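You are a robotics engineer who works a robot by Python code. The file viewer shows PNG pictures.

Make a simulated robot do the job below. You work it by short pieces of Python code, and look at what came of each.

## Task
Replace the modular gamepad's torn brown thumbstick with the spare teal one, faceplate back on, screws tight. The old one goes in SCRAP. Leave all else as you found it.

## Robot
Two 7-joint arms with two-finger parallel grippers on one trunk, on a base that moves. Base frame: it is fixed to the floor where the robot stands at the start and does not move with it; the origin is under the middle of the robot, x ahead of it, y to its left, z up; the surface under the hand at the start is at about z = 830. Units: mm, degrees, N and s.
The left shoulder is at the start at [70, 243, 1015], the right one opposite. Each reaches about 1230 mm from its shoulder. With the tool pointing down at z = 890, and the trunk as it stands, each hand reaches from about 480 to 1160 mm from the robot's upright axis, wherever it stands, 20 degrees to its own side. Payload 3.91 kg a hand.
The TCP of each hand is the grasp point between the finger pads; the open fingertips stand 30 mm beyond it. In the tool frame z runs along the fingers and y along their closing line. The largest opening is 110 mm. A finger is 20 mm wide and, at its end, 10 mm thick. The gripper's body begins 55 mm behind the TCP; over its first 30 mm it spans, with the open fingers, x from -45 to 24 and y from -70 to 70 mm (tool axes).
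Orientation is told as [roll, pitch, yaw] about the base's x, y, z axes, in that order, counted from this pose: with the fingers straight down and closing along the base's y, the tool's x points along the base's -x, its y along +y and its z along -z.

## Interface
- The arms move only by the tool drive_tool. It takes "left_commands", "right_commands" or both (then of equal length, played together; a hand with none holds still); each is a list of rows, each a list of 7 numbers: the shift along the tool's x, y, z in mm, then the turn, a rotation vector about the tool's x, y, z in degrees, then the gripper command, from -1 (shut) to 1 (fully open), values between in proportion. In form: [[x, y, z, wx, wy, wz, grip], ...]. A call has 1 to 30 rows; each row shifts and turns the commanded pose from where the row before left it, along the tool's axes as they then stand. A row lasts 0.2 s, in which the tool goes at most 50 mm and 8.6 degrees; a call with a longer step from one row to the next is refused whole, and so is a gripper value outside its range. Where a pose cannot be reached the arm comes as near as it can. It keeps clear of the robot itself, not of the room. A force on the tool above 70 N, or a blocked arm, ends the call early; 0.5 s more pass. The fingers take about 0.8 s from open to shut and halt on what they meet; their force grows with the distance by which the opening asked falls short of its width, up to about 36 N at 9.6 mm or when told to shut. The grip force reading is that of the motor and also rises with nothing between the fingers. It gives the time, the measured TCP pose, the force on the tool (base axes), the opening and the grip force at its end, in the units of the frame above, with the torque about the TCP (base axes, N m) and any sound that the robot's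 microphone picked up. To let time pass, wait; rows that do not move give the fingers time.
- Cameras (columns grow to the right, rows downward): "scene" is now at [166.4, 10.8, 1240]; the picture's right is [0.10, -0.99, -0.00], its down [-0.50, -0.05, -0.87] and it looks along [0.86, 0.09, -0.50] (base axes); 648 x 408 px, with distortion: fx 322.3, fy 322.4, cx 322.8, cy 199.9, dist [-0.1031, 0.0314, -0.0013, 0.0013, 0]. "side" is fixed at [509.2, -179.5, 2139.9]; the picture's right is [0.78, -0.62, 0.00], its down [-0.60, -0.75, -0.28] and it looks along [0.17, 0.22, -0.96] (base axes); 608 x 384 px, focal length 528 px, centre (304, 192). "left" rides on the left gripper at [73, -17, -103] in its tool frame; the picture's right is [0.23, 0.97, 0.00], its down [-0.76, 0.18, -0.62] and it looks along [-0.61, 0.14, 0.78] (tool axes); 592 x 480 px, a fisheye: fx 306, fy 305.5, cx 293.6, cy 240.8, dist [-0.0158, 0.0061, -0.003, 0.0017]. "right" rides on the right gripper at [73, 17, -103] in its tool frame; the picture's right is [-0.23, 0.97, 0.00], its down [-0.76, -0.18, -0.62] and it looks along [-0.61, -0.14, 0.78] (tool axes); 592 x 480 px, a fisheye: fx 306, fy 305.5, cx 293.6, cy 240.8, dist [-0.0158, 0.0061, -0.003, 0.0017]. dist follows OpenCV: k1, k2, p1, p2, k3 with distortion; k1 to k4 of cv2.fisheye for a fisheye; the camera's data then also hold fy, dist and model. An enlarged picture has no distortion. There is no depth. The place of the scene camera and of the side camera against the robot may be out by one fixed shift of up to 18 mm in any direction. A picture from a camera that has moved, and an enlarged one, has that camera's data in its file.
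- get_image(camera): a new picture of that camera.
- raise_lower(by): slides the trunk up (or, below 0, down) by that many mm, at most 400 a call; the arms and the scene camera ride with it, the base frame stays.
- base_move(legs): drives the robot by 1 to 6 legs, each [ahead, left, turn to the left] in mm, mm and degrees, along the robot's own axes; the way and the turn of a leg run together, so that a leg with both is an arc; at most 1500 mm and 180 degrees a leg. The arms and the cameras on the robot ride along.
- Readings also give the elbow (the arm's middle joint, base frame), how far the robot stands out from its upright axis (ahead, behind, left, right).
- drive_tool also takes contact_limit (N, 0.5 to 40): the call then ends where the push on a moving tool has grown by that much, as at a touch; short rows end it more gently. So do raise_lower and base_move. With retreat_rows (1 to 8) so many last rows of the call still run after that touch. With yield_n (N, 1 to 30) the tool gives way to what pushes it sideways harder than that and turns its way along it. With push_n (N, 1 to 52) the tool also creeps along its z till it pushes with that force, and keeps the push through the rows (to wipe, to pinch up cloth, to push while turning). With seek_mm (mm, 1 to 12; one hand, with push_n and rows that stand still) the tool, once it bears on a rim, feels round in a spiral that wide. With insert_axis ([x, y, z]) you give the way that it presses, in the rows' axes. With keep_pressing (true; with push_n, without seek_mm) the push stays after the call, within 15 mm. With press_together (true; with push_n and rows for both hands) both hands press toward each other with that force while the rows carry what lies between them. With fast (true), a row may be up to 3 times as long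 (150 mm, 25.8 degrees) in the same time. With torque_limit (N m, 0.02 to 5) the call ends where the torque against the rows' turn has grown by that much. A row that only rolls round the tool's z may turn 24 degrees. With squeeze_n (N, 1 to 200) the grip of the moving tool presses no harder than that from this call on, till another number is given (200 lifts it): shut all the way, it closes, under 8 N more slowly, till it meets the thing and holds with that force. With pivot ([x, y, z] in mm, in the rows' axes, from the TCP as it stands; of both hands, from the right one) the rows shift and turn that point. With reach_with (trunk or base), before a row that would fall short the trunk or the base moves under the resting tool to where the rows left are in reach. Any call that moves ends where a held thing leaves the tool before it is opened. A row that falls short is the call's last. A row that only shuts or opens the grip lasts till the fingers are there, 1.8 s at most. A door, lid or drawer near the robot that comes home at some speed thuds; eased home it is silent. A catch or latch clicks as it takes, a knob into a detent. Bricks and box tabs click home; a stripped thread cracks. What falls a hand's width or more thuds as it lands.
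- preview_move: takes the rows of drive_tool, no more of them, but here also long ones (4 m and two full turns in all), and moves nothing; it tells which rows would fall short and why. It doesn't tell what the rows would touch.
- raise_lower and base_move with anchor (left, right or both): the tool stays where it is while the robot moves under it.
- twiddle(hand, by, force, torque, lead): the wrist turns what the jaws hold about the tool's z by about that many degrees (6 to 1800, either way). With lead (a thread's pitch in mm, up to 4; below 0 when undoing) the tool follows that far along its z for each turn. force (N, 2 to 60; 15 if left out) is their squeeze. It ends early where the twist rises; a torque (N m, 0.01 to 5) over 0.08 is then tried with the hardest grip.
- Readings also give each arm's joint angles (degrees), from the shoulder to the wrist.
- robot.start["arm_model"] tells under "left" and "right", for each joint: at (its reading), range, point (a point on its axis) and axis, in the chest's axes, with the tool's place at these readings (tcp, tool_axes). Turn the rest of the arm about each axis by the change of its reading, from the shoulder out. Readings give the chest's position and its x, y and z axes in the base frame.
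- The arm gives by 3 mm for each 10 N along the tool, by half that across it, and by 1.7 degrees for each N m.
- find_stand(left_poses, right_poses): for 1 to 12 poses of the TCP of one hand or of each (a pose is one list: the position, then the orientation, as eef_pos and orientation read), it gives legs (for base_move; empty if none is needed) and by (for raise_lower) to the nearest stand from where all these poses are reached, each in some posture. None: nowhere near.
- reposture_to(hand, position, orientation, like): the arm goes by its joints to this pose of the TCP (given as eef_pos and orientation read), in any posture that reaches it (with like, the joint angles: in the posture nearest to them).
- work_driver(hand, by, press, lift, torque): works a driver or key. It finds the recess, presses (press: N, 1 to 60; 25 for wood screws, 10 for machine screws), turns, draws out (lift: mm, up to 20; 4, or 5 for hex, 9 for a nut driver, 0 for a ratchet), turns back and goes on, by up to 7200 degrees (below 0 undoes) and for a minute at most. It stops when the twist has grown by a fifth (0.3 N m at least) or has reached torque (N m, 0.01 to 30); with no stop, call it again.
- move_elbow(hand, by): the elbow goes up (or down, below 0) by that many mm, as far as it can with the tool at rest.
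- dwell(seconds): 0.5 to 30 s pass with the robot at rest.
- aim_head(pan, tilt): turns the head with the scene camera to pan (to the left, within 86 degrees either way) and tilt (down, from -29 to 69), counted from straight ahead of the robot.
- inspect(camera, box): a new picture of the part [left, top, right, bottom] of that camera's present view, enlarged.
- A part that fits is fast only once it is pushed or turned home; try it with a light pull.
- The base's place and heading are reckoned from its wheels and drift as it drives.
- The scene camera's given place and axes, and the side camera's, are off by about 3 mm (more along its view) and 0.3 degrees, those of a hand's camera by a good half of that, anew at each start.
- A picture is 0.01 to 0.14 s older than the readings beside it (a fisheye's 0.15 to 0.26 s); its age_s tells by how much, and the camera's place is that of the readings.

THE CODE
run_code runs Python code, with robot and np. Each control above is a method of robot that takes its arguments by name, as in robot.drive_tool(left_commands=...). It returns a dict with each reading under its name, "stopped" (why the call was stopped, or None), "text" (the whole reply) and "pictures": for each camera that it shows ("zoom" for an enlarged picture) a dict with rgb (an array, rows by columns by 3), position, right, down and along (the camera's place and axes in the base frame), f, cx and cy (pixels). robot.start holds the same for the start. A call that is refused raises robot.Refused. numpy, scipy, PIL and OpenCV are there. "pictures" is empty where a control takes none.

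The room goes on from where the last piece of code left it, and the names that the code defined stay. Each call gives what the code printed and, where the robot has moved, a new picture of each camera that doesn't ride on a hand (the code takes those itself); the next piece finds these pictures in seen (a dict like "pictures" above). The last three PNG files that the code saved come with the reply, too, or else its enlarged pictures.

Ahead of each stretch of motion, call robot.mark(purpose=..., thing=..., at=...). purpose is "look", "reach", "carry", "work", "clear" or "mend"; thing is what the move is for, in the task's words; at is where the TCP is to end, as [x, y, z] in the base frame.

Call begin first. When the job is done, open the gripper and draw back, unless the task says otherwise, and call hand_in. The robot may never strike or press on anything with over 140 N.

Request:
begin()

```text
The code runs in /workdir/runs/start0.
time_s: 0.0
left_eef_pos: [624.9, 291.3, 993.7]
left_orientation: [-0.1, 0.2, 0.0]
left_wrist_force: [-1.0, -0.2, -0.2]
left_ft_torque: [0.02, 0.0, 0.02]
left_grip_width: 110.0
left_finger_force: 0.2
left_joint angles: [78.2, 57.0, -54.1, 121.4, 97.9, -115.2, 64.1]
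left_elbow: [388.1, 676.4, 968.1]
right_eef_pos: [671.9, -308.1, 1031.6]
right_orientation: [-0.1, 0.2, 0.1]
right_wrist_force: [0.2, 0.3, -0.1]
right_ft_torque: [0.03, 0.0, 0.0]
right_grip_width: 110.3
right_finger_force: 0.0
right_joint angles: [89.7, 57.2, -64.9, 113.6, 99.9, -112.5, 58.3]
right_elbow: [391.7, -677.7, 1029.7]
trunk travel left (down, up): [-460.0, 480.0]
robot x, y, heading: [-0.7, -3.6, 0.0]
stands out: [736.0, 270.0, 774.0, 773.0]
chest position: [8.3, -0.0, 1014.1]
chest axes: [[1.0, 0.0, -0.0086], [0.0, 1.0, 0.0001], [0.0086, -0.0001, 1.0]]
head pan, tilt: [5.9, 29.6]
at 0 s; pictures: scene, side
```

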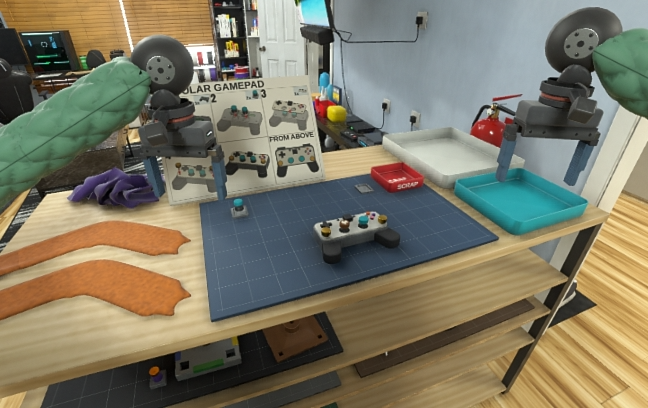

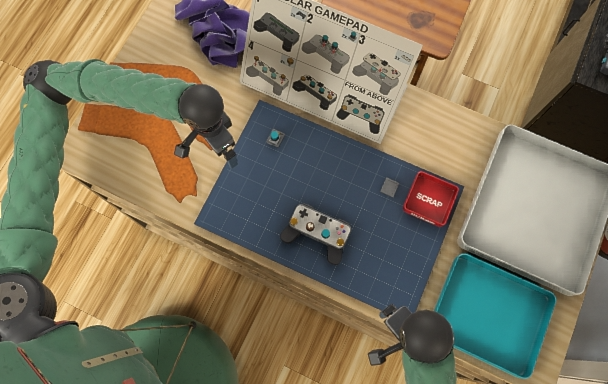

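```python
from PIL import Image
import cv2
def sv(p,n): Image.fromarray(p['rgb']).save(n)
print(robot.start.keys())
print({k:{a:b for a,b in v.items() if a!='rgb'} for k,v in robot.start['pictures'].items()})
r=robot.inspect(camera='side',box=[235,0,425,150]); sv(r['pictures']['zoom'],'a.png'); print(r['text'])
r=robot.inspect(camera='side',box=[270,190,365,275]); sv(r['pictures']['zoom'],'b.png'); zs=r['pictures']['zoom']
r=robot.inspect(camera='scene',box=[305,200,410,270]); sv(r['pictures']['zoom'],'c.png'); zc=r['pictures']['zoom']
print({a:b for a,b in zc.items() if a!='rgb'}, zc['rgb'].shape)
```

```text
dict_keys(['stopped', 'text', 'time_s', 'left_eef_pos', 'left_orientation', 'left_wrist_force', 'left_ft_torque', 'left_grip_width', 'left_finger_force', 'left_joint angles', 'left_elbow', 'right_eef_pos', 'right_orientation', 'right_wrist_force', 'right_ft_torque', 'right_grip_width', 'right_finger_force', 'right_joint angles', 'right_elbow', 'trunk travel left (down, up)', 'robot x, y, heading', 'stands out', 'chest position', 'chest axes', 'head pan, tilt', 'pictures', 'arm_model'])
{'scene': {'position': array([ 166.4,   10.8, 1240. ]), 'right': array([ 1.023e-01, -9.948e-01, -9.000e-04]), 'down': array([-0.4989, -0.0505, -0.8652]), 'along': array([ 0.8606,  0.089 , -0.5015]), 'f': 322.3, 'cx': 322.8, 'cy': 199.9, 'fy': 322.4, 'dist': array([-0.1031,  0.0314, -0.0013,  0.0013,  0.    ]), 'model': 'radial', 'age_s': 0.03}, 'right': {'position': array([ 600.3, -291.9, 1134.3]), 'right': array([0.227 , 0.9739, 0.    ]), 'down': array([ 0.762 , -0.1776,  0.6227]), 'along': array([ 0.6064, -0.1413, -0.7825]), 'f': 306.0, 'cx': 293.6, 'cy': 240.8, 'fy': 305.5, 'dist': array([-0.0158,  0.0061, -0.003 ,  0.0017]), 'model': 'fisheye', 'age_s': 0.156}, 'left': {'position':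 array([ 554.6,  275.8, 1095.5]), 'right': array([-2.286e-01,  9.735e-01,  5.000e-04]), 'down': array([0.7619, 0.1785, 0.6226]), 'along': array([ 0.606 ,  0.1428, -0.7826]), 'f': 306.0, 'cx': 293.6, 'cy': 240.8, 'fy': 305.5, 'dist': array([-0.0158,  0.0061, -0.003 ,  0.0017]), 'model': 'fisheye', 'age_s': 0.212}, 'side': {'position': array([ 509.2, -179.5, 2139.9]), 'right': array([ 0.7827, -0.6224,  0.    ]), 'down': array([-0.5983, -0.7524, -0.2757]), 'along': array([ 0.1716,  0.2158, -0.9612]), 'f': 527.5, 'cx': 304.0, 'cy': 192.0, 'age_s': 0.028}}
2.56 times; it has an f, cx and cy of its own
{'position': array([ 166.4,   10.8, 1240. ]), 'right': array([ 1.023e-01, -9.948e-01, -9.000e-04]), 'down': array([-0.4989, -0.0505, -0.8652]), 'along': array([ 0.8606,  0.089 , -0.5015]), 'f': 1867.4, 'cx': 120.2, 'cy': -0.7, 'age_s': 0.03} (411, 648, 3)
at 0 s; pictures: a.png, b.png, c.png
```

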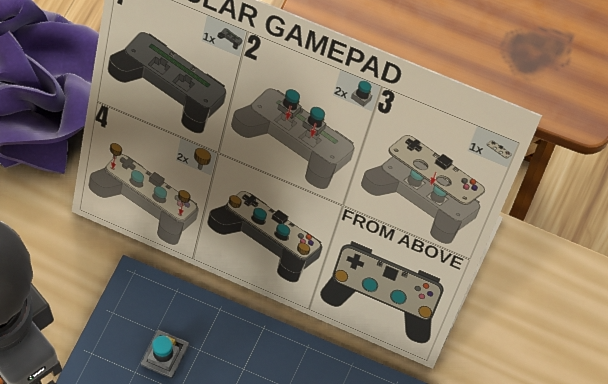

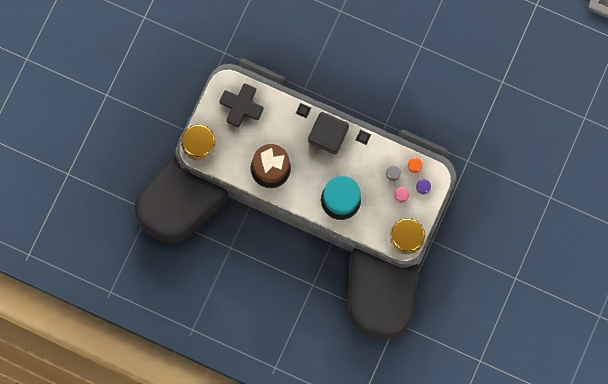

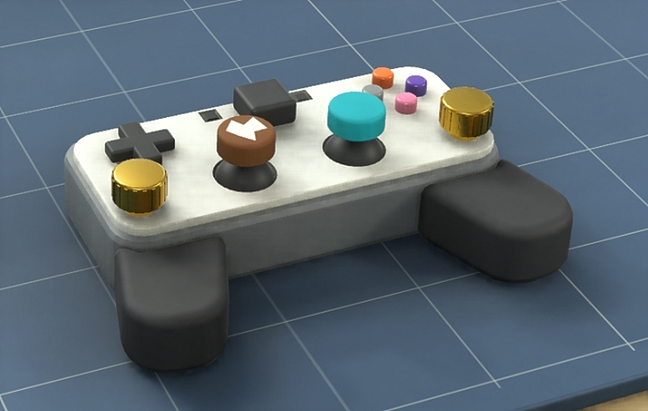

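```python
def insp(cam,box,n=None):
    r=robot.inspect(camera=cam,box=box); p=r['pictures']['zoom']
    if n: sv(p,n)
    return p
def big(p,n,s=2):
    im=Image.fromarray(p['rgb']); im.resize((im.width*s,im.height*s),Image.BICUBIC).save(n)
big(insp('side',[248,0,348,70]),'a.png')
big(insp('side',[320,25,420,95]),'b.png')
big(insp('scene',[208,82,316,145]),'c.png')
```

```text
at 0 s; pictures: a.png, b.png, c.png
```

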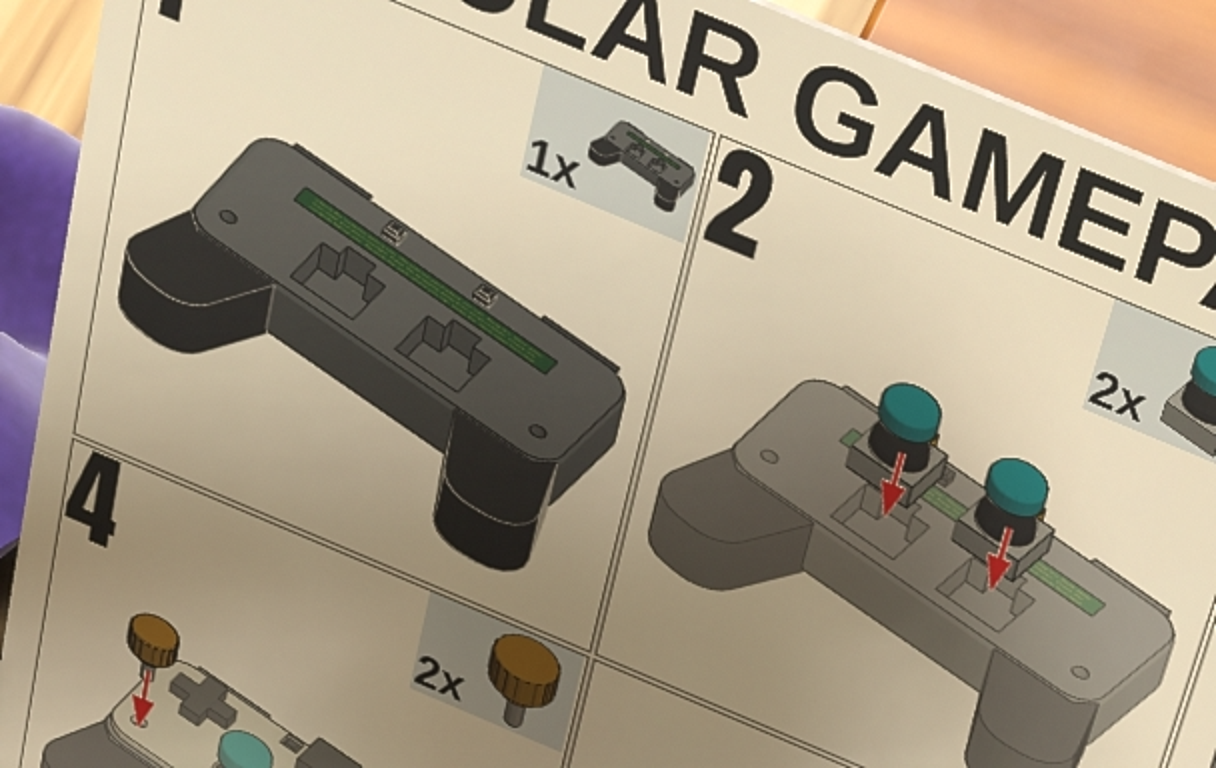

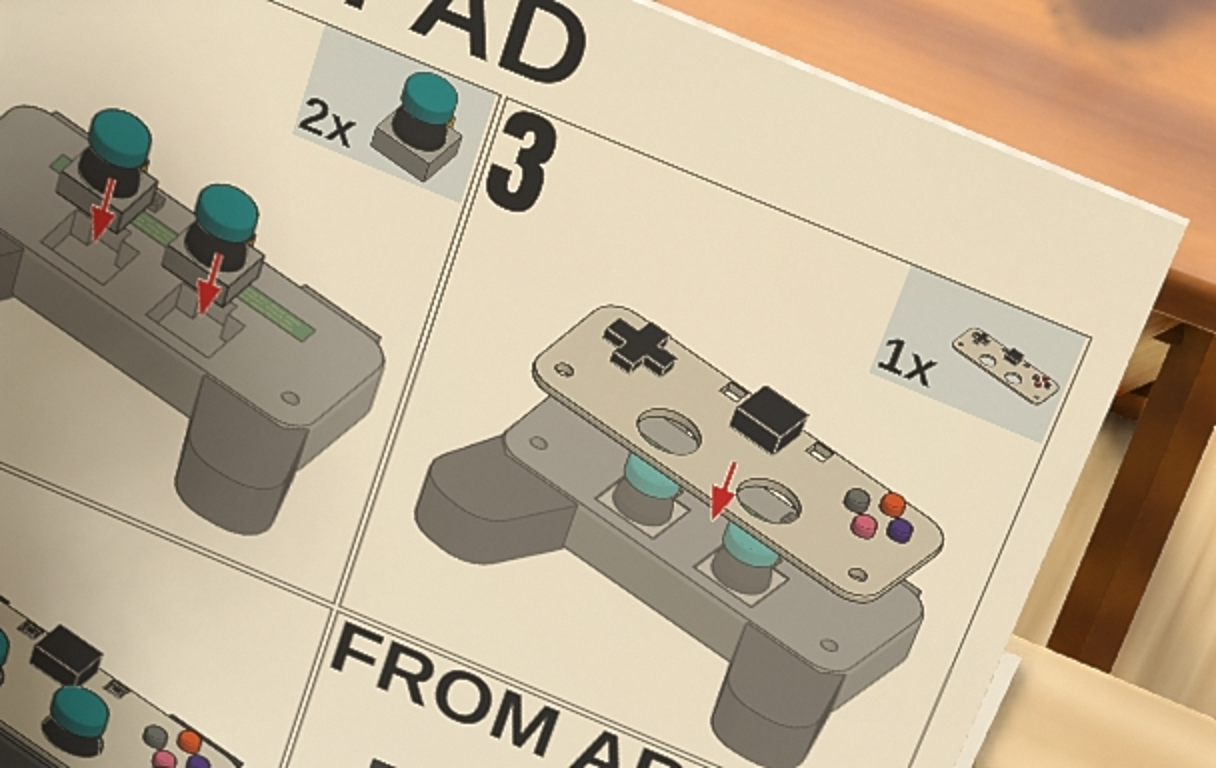

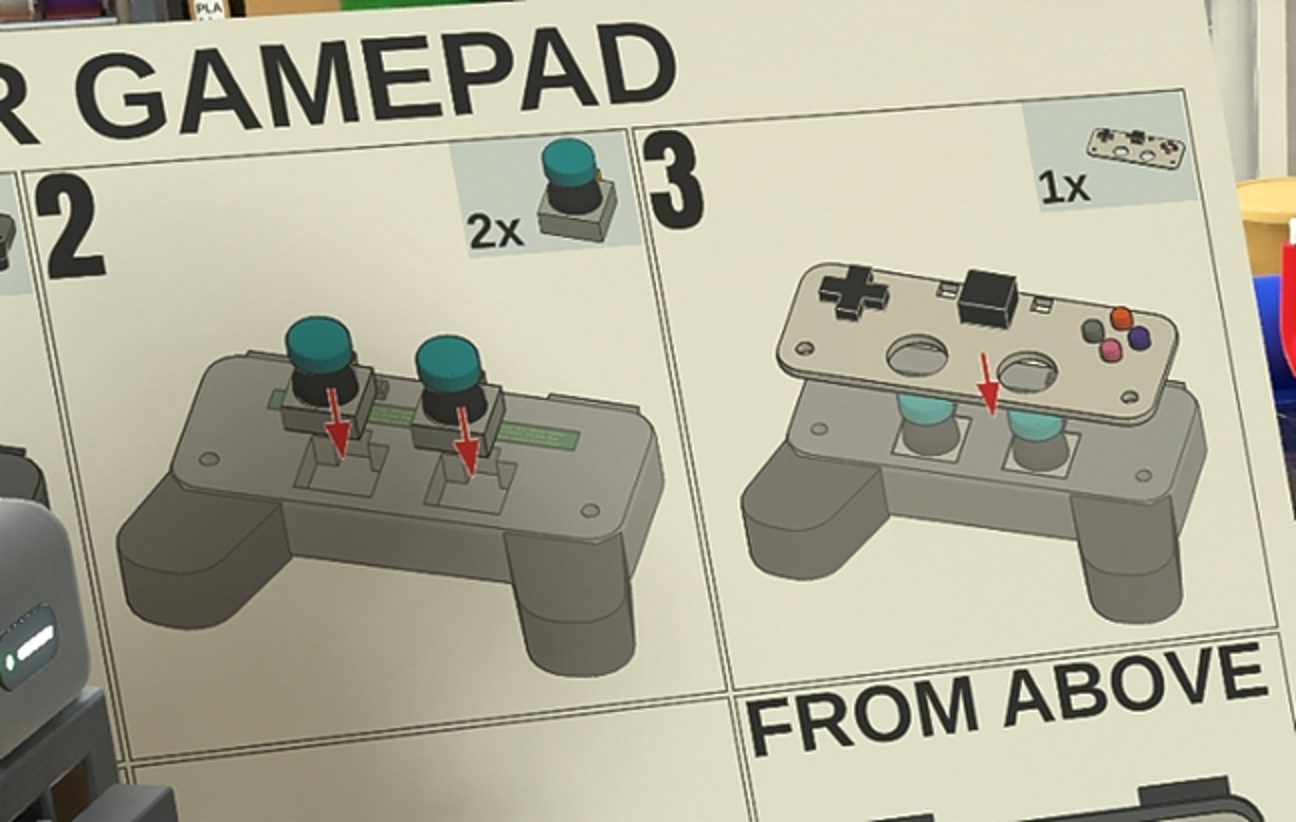

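```python
sp_side=insp('side',[245,110,305,160]);big(sp_side,'a.png')
sp_sc=insp('scene',[212,188,266,226]);big(sp_sc,'b.png')
big(insp('scene',[345,155,435,205]),'c.png')
```

```text
at 0 s; pictures: a.png, b.png, c.png
```

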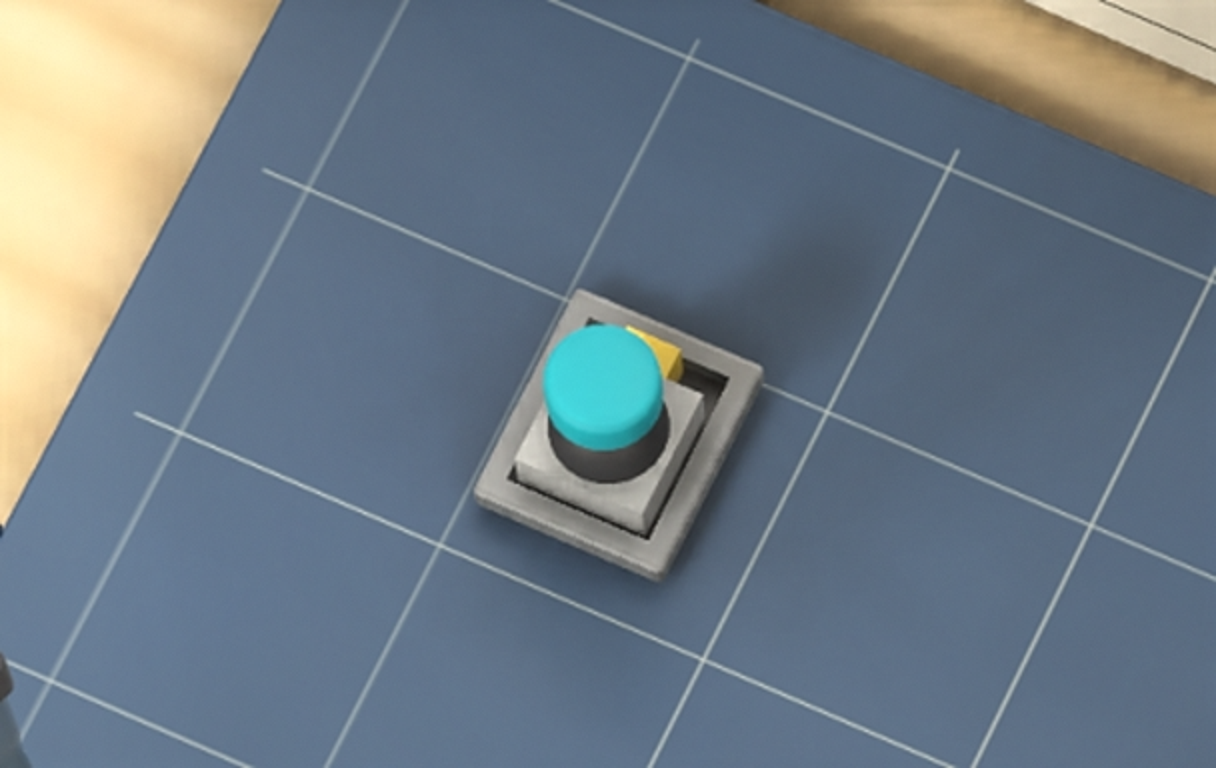

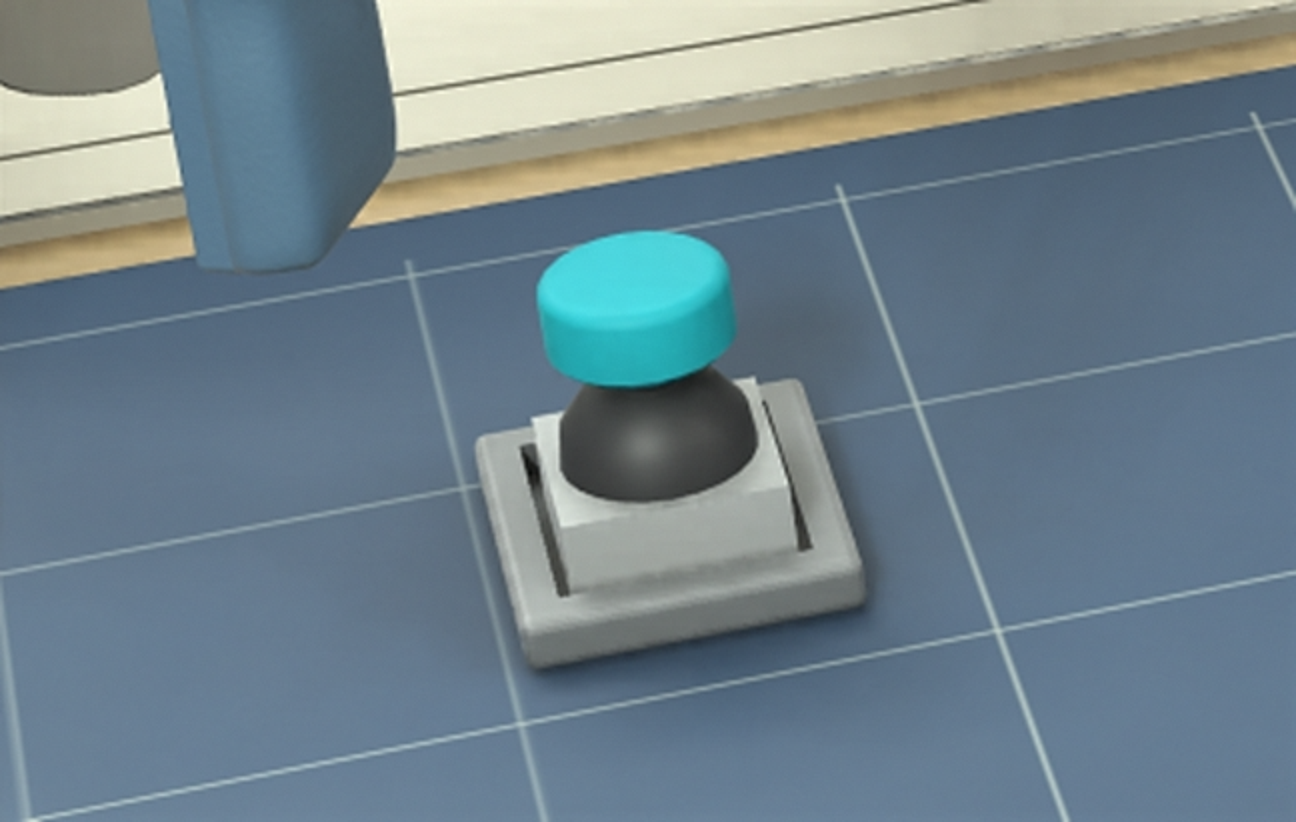

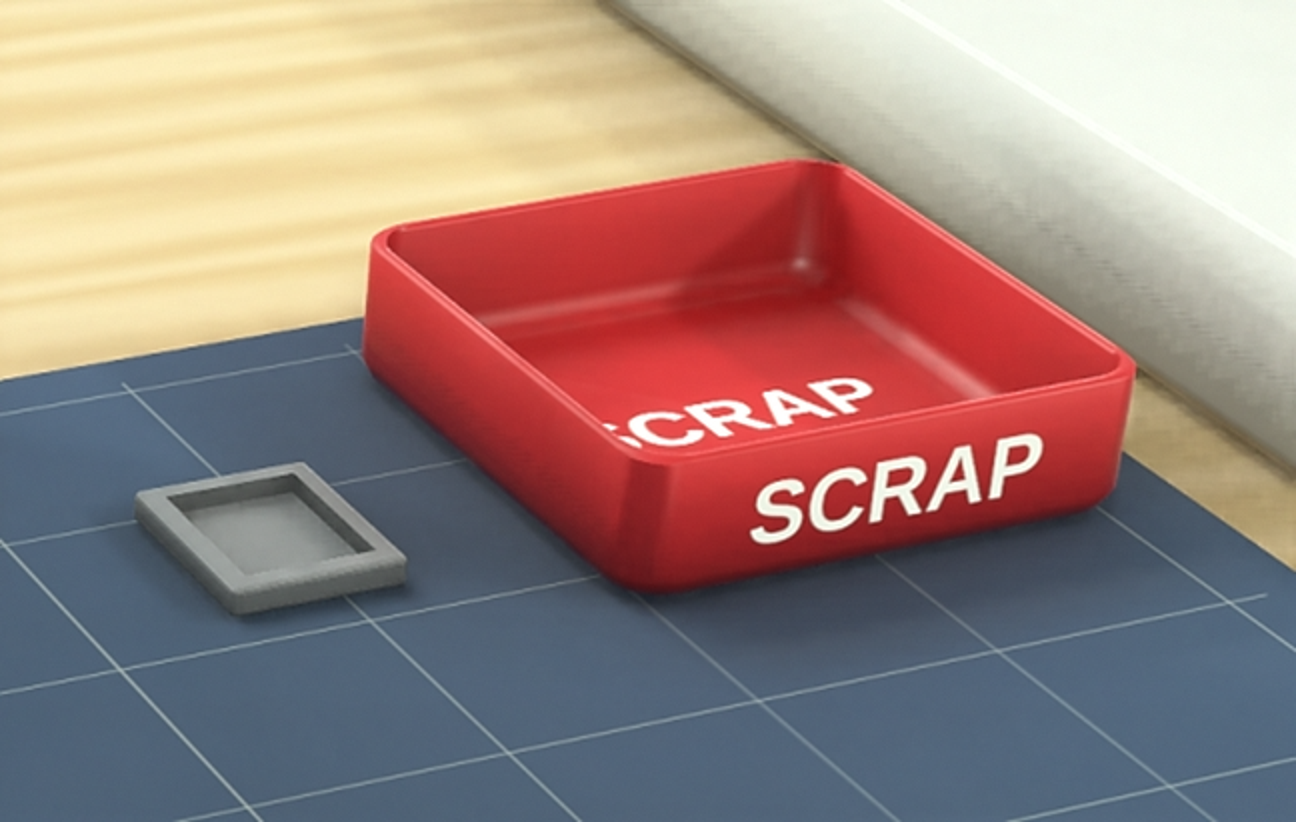

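```python
pl=robot.get_image(camera='left')['pictures']['left']; sv(pl,'a.png')
pr=robot.get_image(camera='right')['pictures']['right']; sv(pr,'b.png')
big(insp('side',[370,160,470,235]),'c.png')
print(robot.start['arm_model'])
```

```text
{'left': {'at': [78.18, 56.95, -54.15, 121.4, 97.88, -115.22, 64.1], 'range': [[-66.0, 170.0], [-23.0, 147.0], [-147.0, 147.0], [2.0, 144.0], [-164.0, 164.0], [-115.0, 115.0], [-172.0, 172.0]], 'point': [[61.3, 155.9, 1.3], [61.3, 242.6, 1.3], [148.0, 378.5, -16.1], [379.5, 679.4, -40.4], [473.5, 567.4, 33.8], [605.3, 291.1, 180.5], [606.2, 291.2, 125.5]], 'axis': [[0.0, -1.0, 0.0001], [0.1965, 0.0001, 0.9805], [-0.5347, -0.8382, 0.1072], [0.3221, -0.3195, -0.8912], [-0.3883, 0.8139, -0.4321], [-0.8994, -0.4368, -0.0146], [-0.0161, -0.0003, 0.9999]], 'slides': [False, False, False, False, False, False, False], 'tcp': [608.4, 291.2, -9.5], 'tool_axes': [[-0.9999, -0.0001, -0.0161], [-0.0001, 1.0, 0.0003], [0.0161, 0.0003, -0.9999]]}, 'right': {'at': [89.68, 57.24, -64.92, 113.61, 99.91, -112.47, 58.25], 'range': [[-66.0, 170.0], [-23.0, 147.0], [-147.0, 147.0], [2.0, 144.0], [-164.0, 164.0], [-115.0, 115.0], [-172.0, 172.0]], 'point': [[61.3, -155.8, 1.3], [61.3, -242.4, 1.3], [149.1, -378.9, 1.5], [382.1, -679.0, 18.0], [488.5, -574.8, 86.7], [651.5, -308.1, 219.0], [652.4, -308.1, 164.0]], 'axis': [[0.0, -1.0, 0.0001], [0.003, -0.0001, -1.0], [0.5411, -0.841, 0.0017], [-0.3592, -0.2293, 0.9046], [0.4801, 0.7859, 0.3898], [0.8502, -0.5263, 0.0139], [0.0162, -0.0003, -0.9999]], 'slides': [False, False, False, False, False, False, False], 'tcp': [654.6, -308.1, 29.0], 'tool_axes': [[-0.9999, 0.0001, -0.0162], [0.0001, 1.0, -0.0003], [0.0162, -0.0003, -0.9999]]}}
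at 0 s; pictures: a.png, b.png, c.png
```

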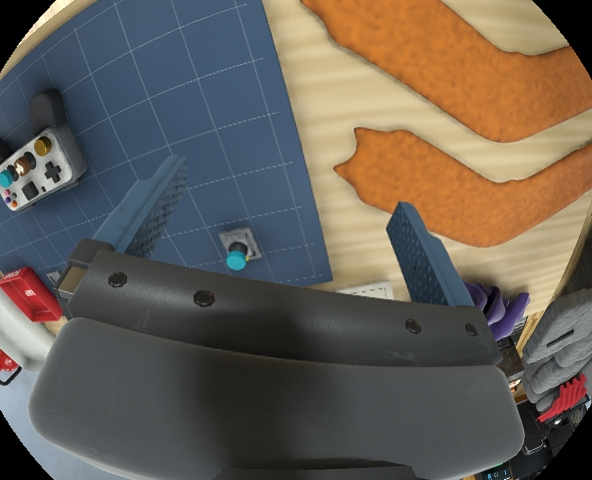

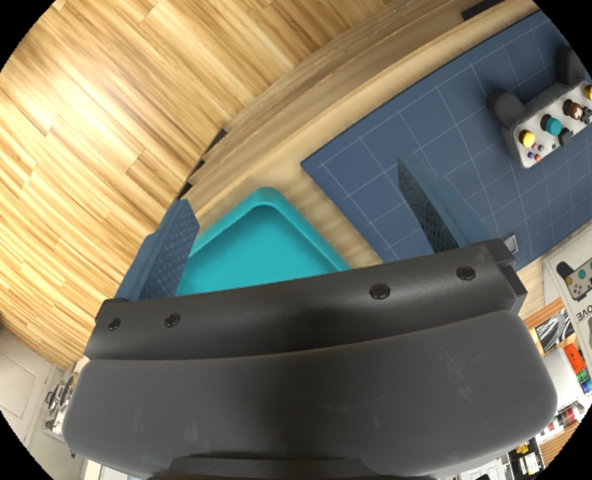

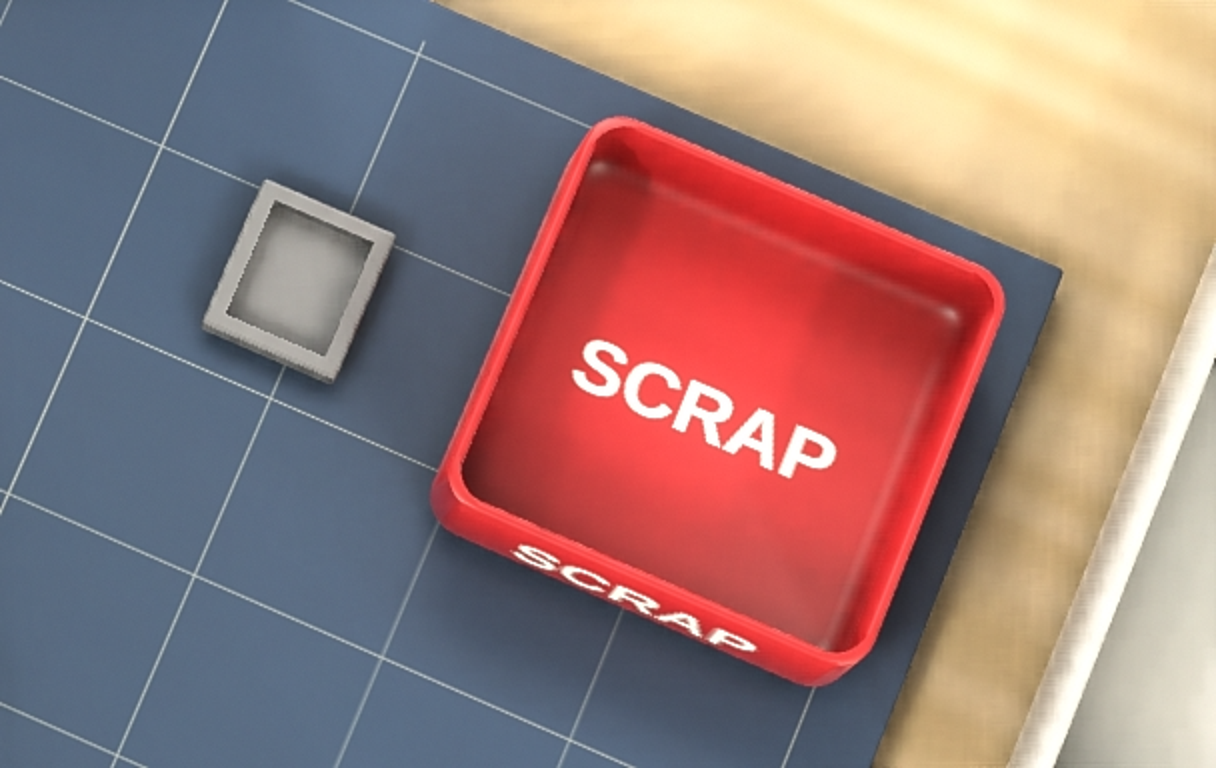

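```python
from scipy.spatial.transform import Rotation as Rot
from scipy.optimize import least_squares
np.set_printoptions(precision=2,suppress=True,linewidth=160)
def ray(p,u,v):
    fx=p['f']; fy=p.get('fy',fx)
    K=np.array([[fx,0,p['cx']],[0,fy,p['cy']],[0,0,1.]])
    pt=np.array([[[u,v]]],float)
    if p.get('model')=='fisheye': x,y=cv2.fisheye.undistortPoints(pt,K,np.array(p['dist'],float))[0,0]
    elif p.get('model')=='radial': x,y=cv2.undistortPoints(pt,K,np.array(p['dist'],float))[0,0]
    else: x,y=(u-p['cx'])/fx,(v-p['cy'])/fy
    d=x*np.array(p['right'])+y*np.array(p['down'])+np.array(p['along'])
    return np.array(p['position'],float),d/np.linalg.norm(d)
def onz(p,u,v,z):
    o,d=ray(p,u,v); return o+d*(z-o[2])/d[2]
def proj(p,X):
    X=np.atleast_2d(X)-p['position']
    c=np.stack([X@p['right'],X@p['down'],X@p['along']],1)
    fx=p['f']; fy=p.get('fy',fx)
    K=np.array([[fx,0,p['cx']],[0,fy,p['cy']],[0,0,1.]])
    if p.get('model')=='fisheye': return cv2.fisheye.projectPoints(c[None],np.zeros(3),np.zeros(3),K,np.array(p['dist'],float))[0][0]
    if p.get('model')=='radial': return cv2.projectPoints(c,np.zeros(3),np.zeros(3),K,np.array(p['dist'],float))[0][:,0]
    return np.stack([c[:,0]/c[:,2]*fx+p['cx'],c[:,1]/c[:,2]*fy+p['cy']],1)
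def tri(rays):
    A=np.zeros((3,3));b=np.zeros(3)
    for o,d in rays:
        M=np.eye(3)-np.outer(d,d);A+=M;b+=M@o
    X=np.linalg.solve(A,b)
    return X,np.array([np.linalg.norm(np.cross(X-o,d)) for o,d in rays])
def meta(p): return {a:b for a,b in p.items() if a!='rgb'}
gL=insp('left',[0,100,110,215]); big(gL,'a.png'); print(meta(gL),gL['rgb'].shape)
gR=insp('right',[482,70,592,180]); big(gR,'b.png'); print(meta(gR),gR['rgb'].shape)
big(insp('side',[240,45,340,115]),'c.png')
```

```text
{'position': array([ 554.6,  275.8, 1095.5]), 'right': array([-0.23,  0.97,  0.  ]), 'down': array([0.76, 0.18, 0.62]), 'along': array([ 0.61,  0.14, -0.78]), 'f': 601.7, 'cx': 1007.4, 'cy': 567.1, 'age_s': 0.212} (592, 592, 3)
{'position': array([ 600.3, -291.9, 1134.3]), 'right': array([0.23, 0.97, 0.  ]), 'down': array([ 0.76, -0.18,  0.62]), 'along': array([ 0.61, -0.14, -0.78]), 'f': 309.9, 'cx': -72.7, 'cy': 664.3, 'age_s': 0.156} (592, 592, 3)
at 0 s; pictures: a.png, b.png, c.png
```

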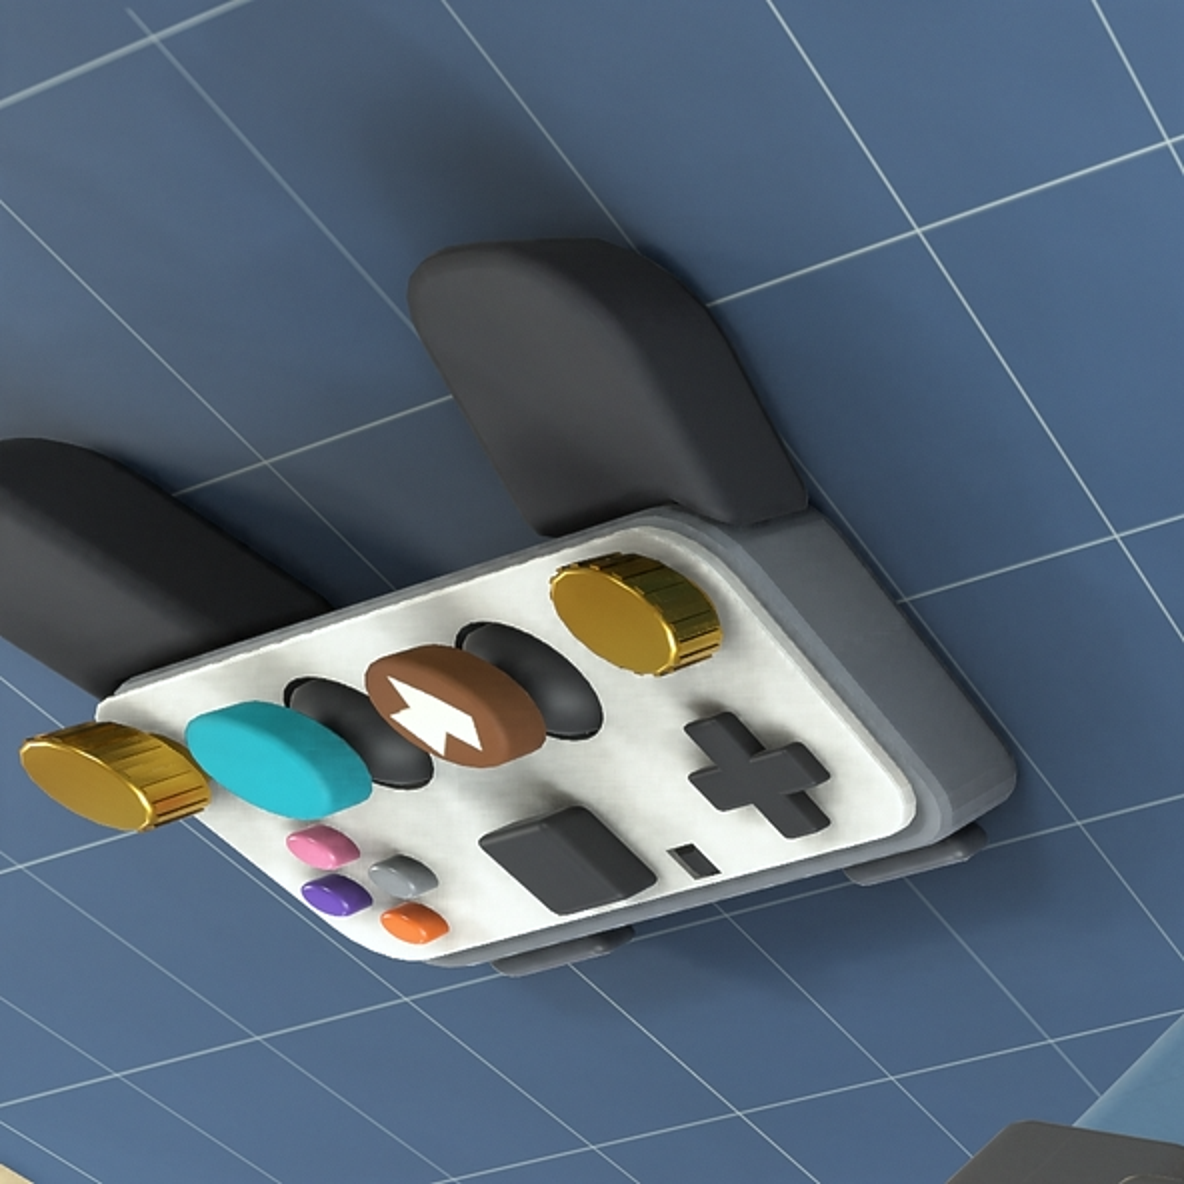

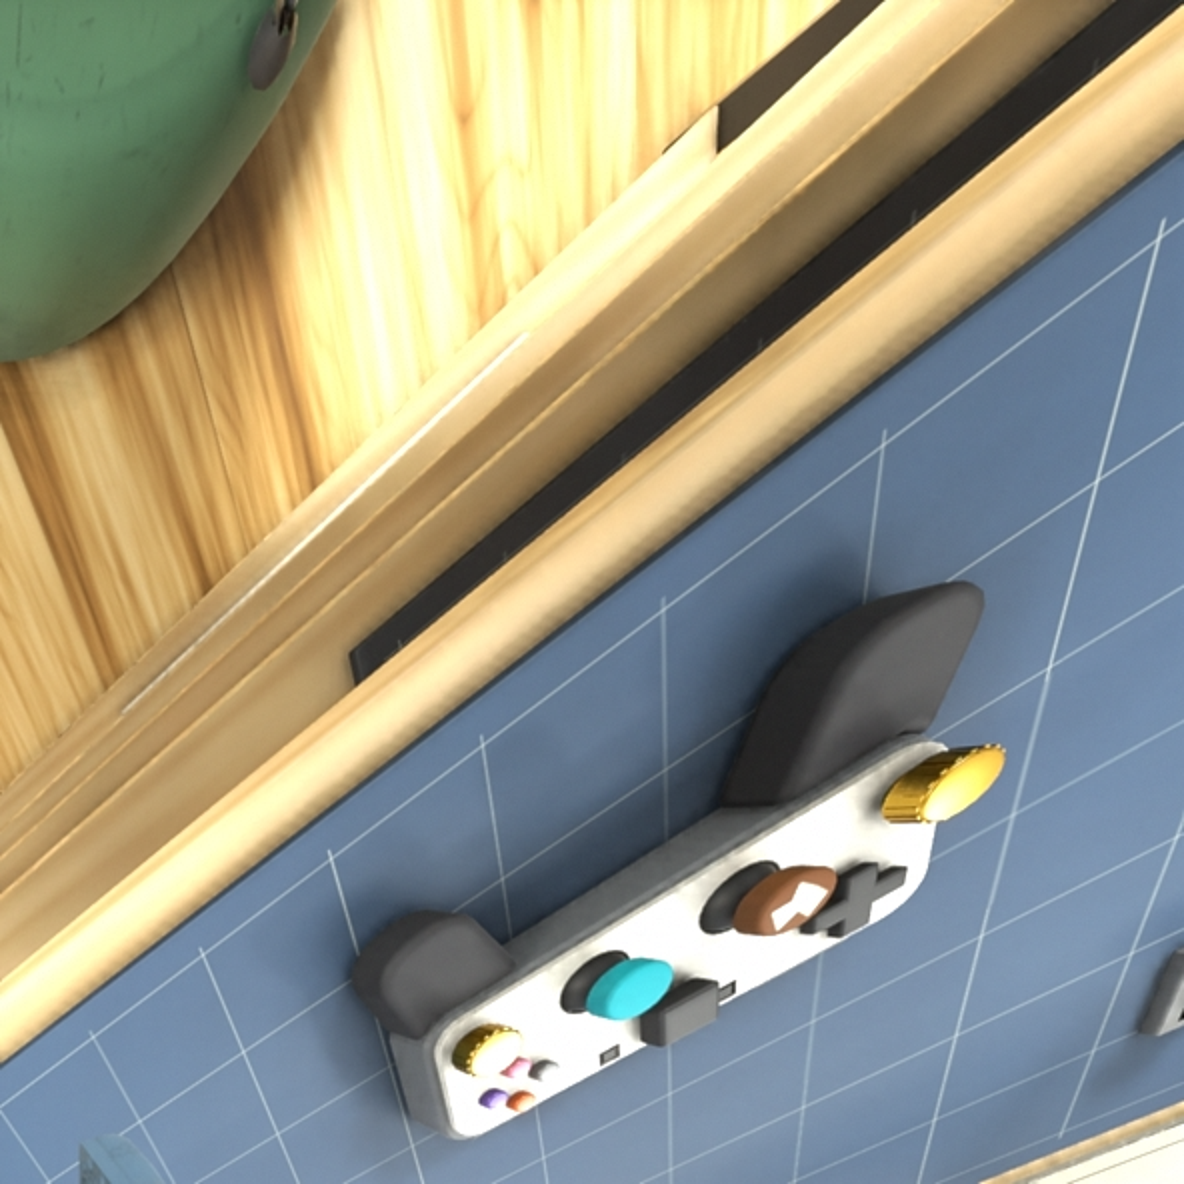

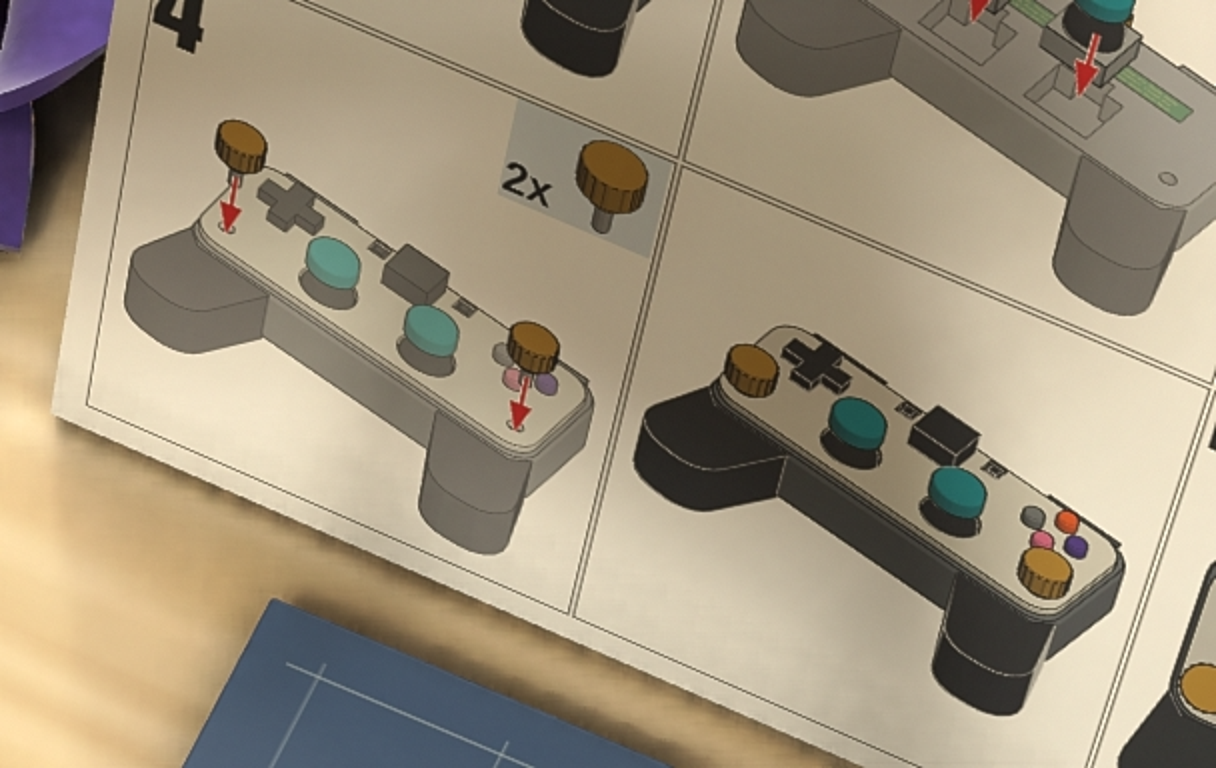

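```python
big(zs,'a.png'); big(zc,'b.png'); print(meta(zs))
sL=insp('left',[200,210,280,280]); big(sL,'c.png'); print(meta(sL))
```

```text
{'position': array([ 509.2, -179.5, 2139.9]), 'right': array([ 0.78, -0.62,  0.  ]), 'down': array([-0.6 , -0.75, -0.28]), 'along': array([ 0.17,  0.22, -0.96]), 'f': 2383.1, 'cx': 243.0, 'cy': 9.0, 'age_s': 0.028}
{'position': array([ 554.6,  275.8, 1095.5]), 'right': array([-0.23,  0.97,  0.  ]), 'down': array([0.76, 0.18, 0.62]), 'along': array([ 0.61,  0.14, -0.78]), 'f': 2165.1, 'cx': 688.6, 'cy': 264.4, 'age_s': 0.212}
at 0 s; pictures: a.png, b.png, c.png
```

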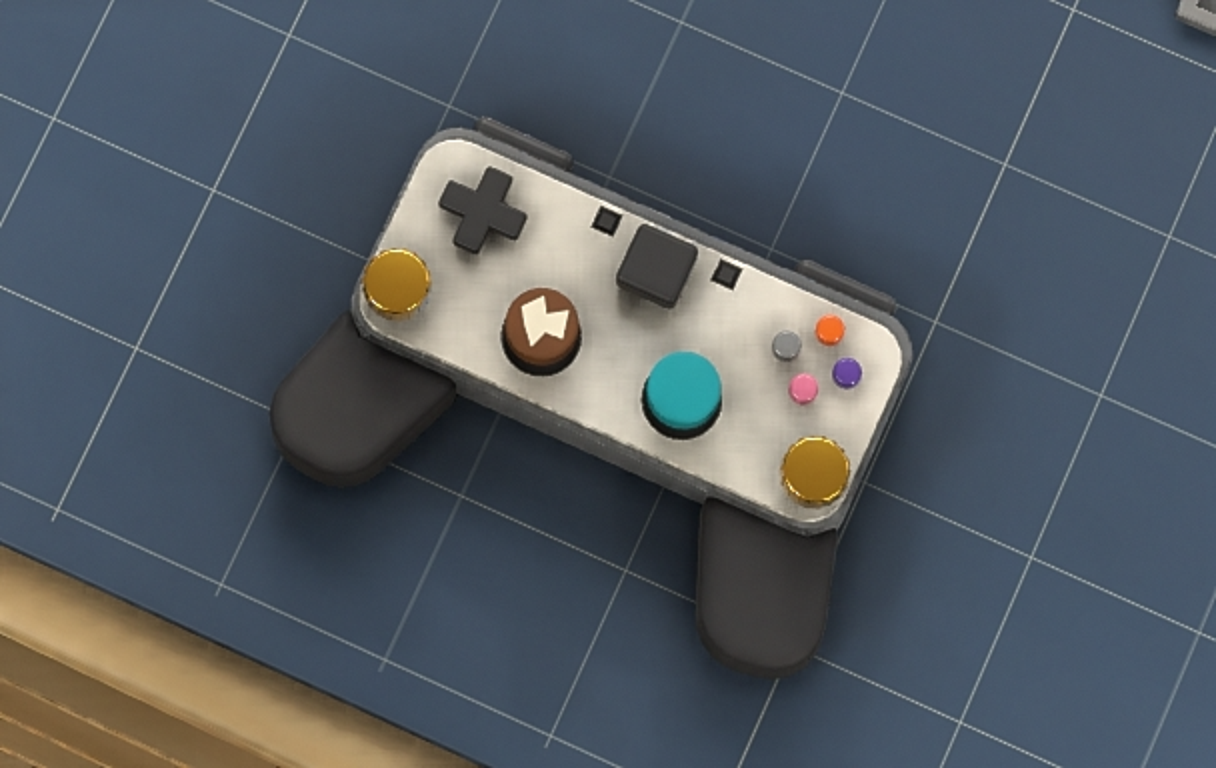

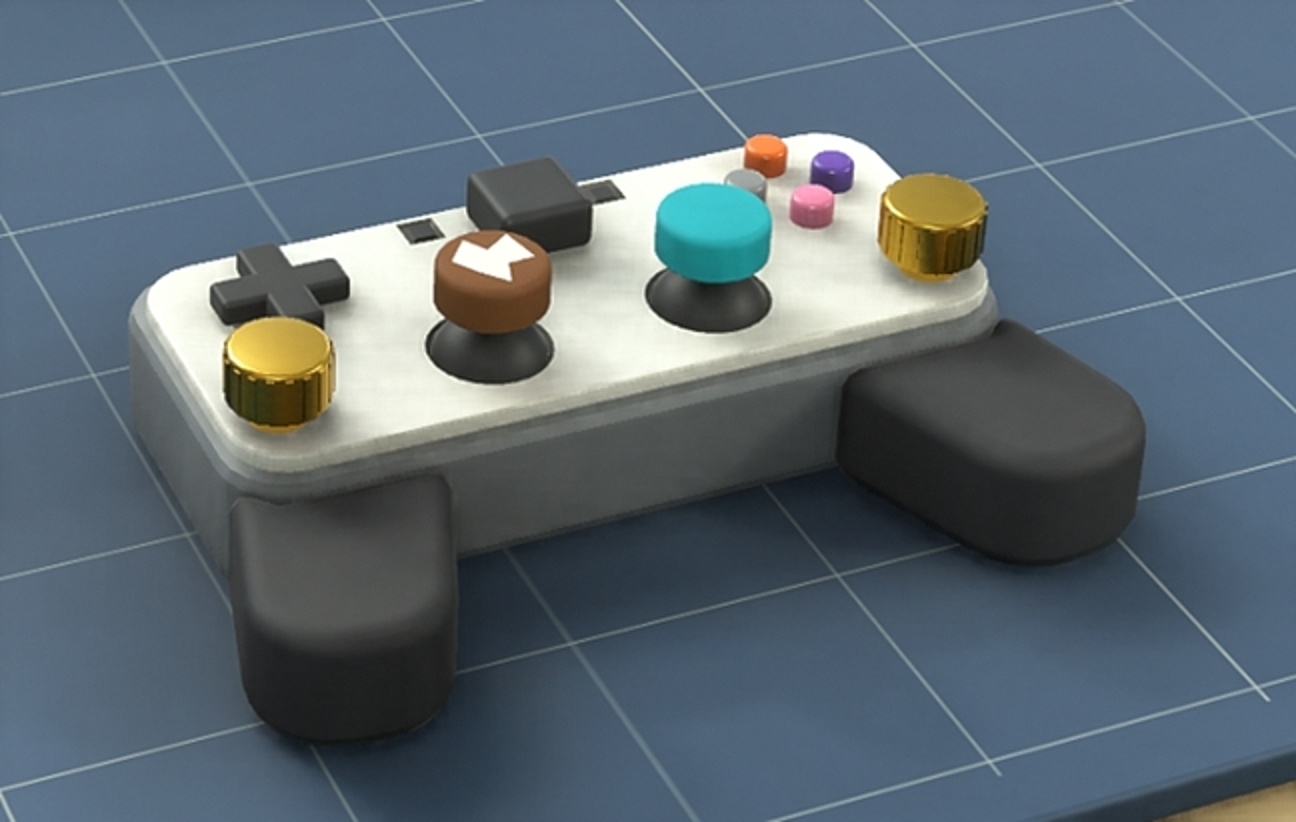

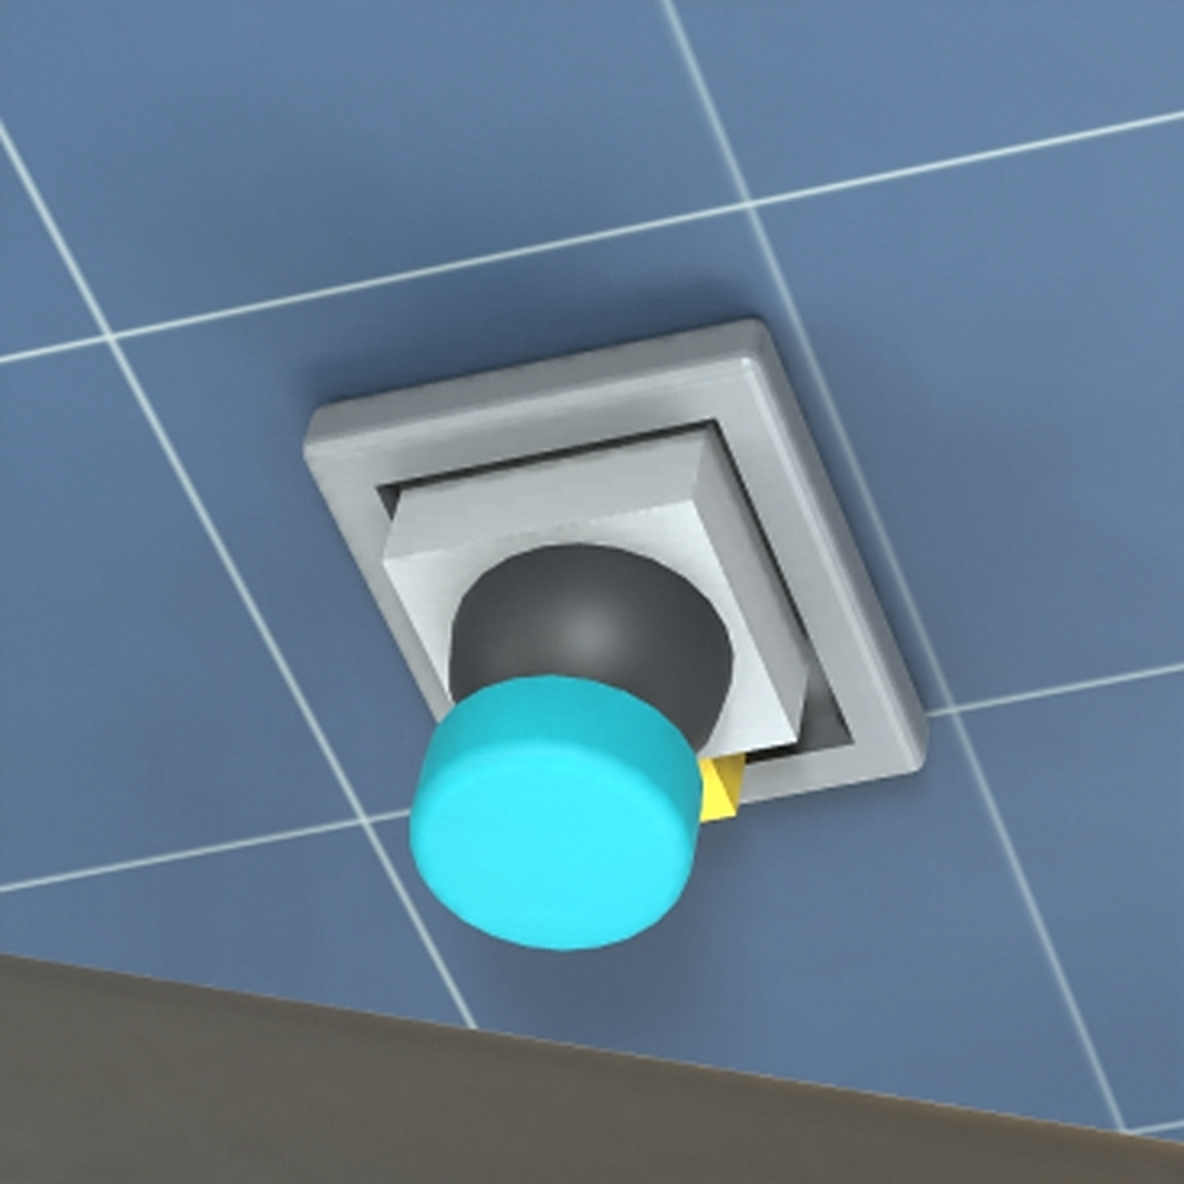

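```python
pts={'scrL':dict(zs=(396,281),zc=(279,346),gL=(612,620),gR=(964,783)),
'scrR':dict(zs=(816,469),zc=(934,198),gL=(85,783),gR=(495,1053)),
'brown':dict(zs=(542,324),zc=(492,259),gL=(437,713),gR=(795,902)),
'teal':dict(zs=(684,387),zc=(713,210),gL=(258,765),gR=(636,990)),
'orange':dict(zs=(830,329),zc=(765,146),gL=(403,924),gR=(523,1102)),
'purple':dict(zs=(847,372),zc=(832,161),gL=(324,895),gR=(495,1100)),
'pink':dict(zs=(804,388),zc=(812,196),gL=(309,848),gR=(520,1067)),
'block':dict(zs=(657,263),zc=(530,186),gL=(552,866),gR=(688,1015)),
}
P=dict(zs=zs,zc=zc,gL=gL,gR=gR)
for k,v in pts.items():
    R={c:ray(P[c],u/2,w/2) for c,(u,w) in v.items()}
    print(k,'fixed',*tri([R['zs'],R['zc']]),'hands',*tri([R['gL'],R['gR']]))
for a,b in [((462,495),(572,641)),((625,571),(838,576)),((1005,164),None),((215,190),None),((1031,557),None)]:
    if b: print(tri([ray(zs,a[0]/2,a[1]/2),ray(zc,b[0]/2,b[1]/2)]))
    print(onz(zs,a[0]/2,a[1]/2,832))
```

```text
scrL fixed [668.57  58.25 881.95] [1.9 1.9] hands [668.2   51.56 874.93] [1.23 1.23]
scrR fixed [724.35 -51.88 882.08] [1.73 1.73] hands [724.73 -59.86 874.66] [1.24 1.24]
brown fixed [691.36  24.02 886.16] [1.62 1.62] hands [691.67  17.03 878.45] [1.25 1.25]
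teal fixed [710.26 -13.13 886.18] [1.67 1.67] hands [710.47 -20.94 878.07] [1.37 1.37]
orange fixed [753.54 -23.65 872.64] [1.77 1.77] hands [754.32 -31.48 865.01] [1.21 1.21]
purple fixed [749.51 -35.7  872.72] [1.79 1.79] hands [750.38 -43.76 865.05] [1.01 1.01]
pink fixed [737.64 -31.79 872.54] [1.74 1.74] hands [737.73 -39.29 865.53] [1.4 1.4]
block fixed [727.52  18.87 877.92] [1.9 1.9] hands [728.13  11.91 869.86] [0.98 0.98]
(array([650.75,   7.67, 838.63]), array([1.86, 1.86]))
[651.76  10.49 832.  ]
(array([672.61, -36.72, 838.4 ]), array([1.85, 1.85]))
[673.82 -34.18 832.  ]
[830.9  -10.92 832.  ]
[651.29 122.22 832.  ]
[ 764.14 -101.03  832.  ]
at 0 s; pictures: none, as the robot has not moved
```

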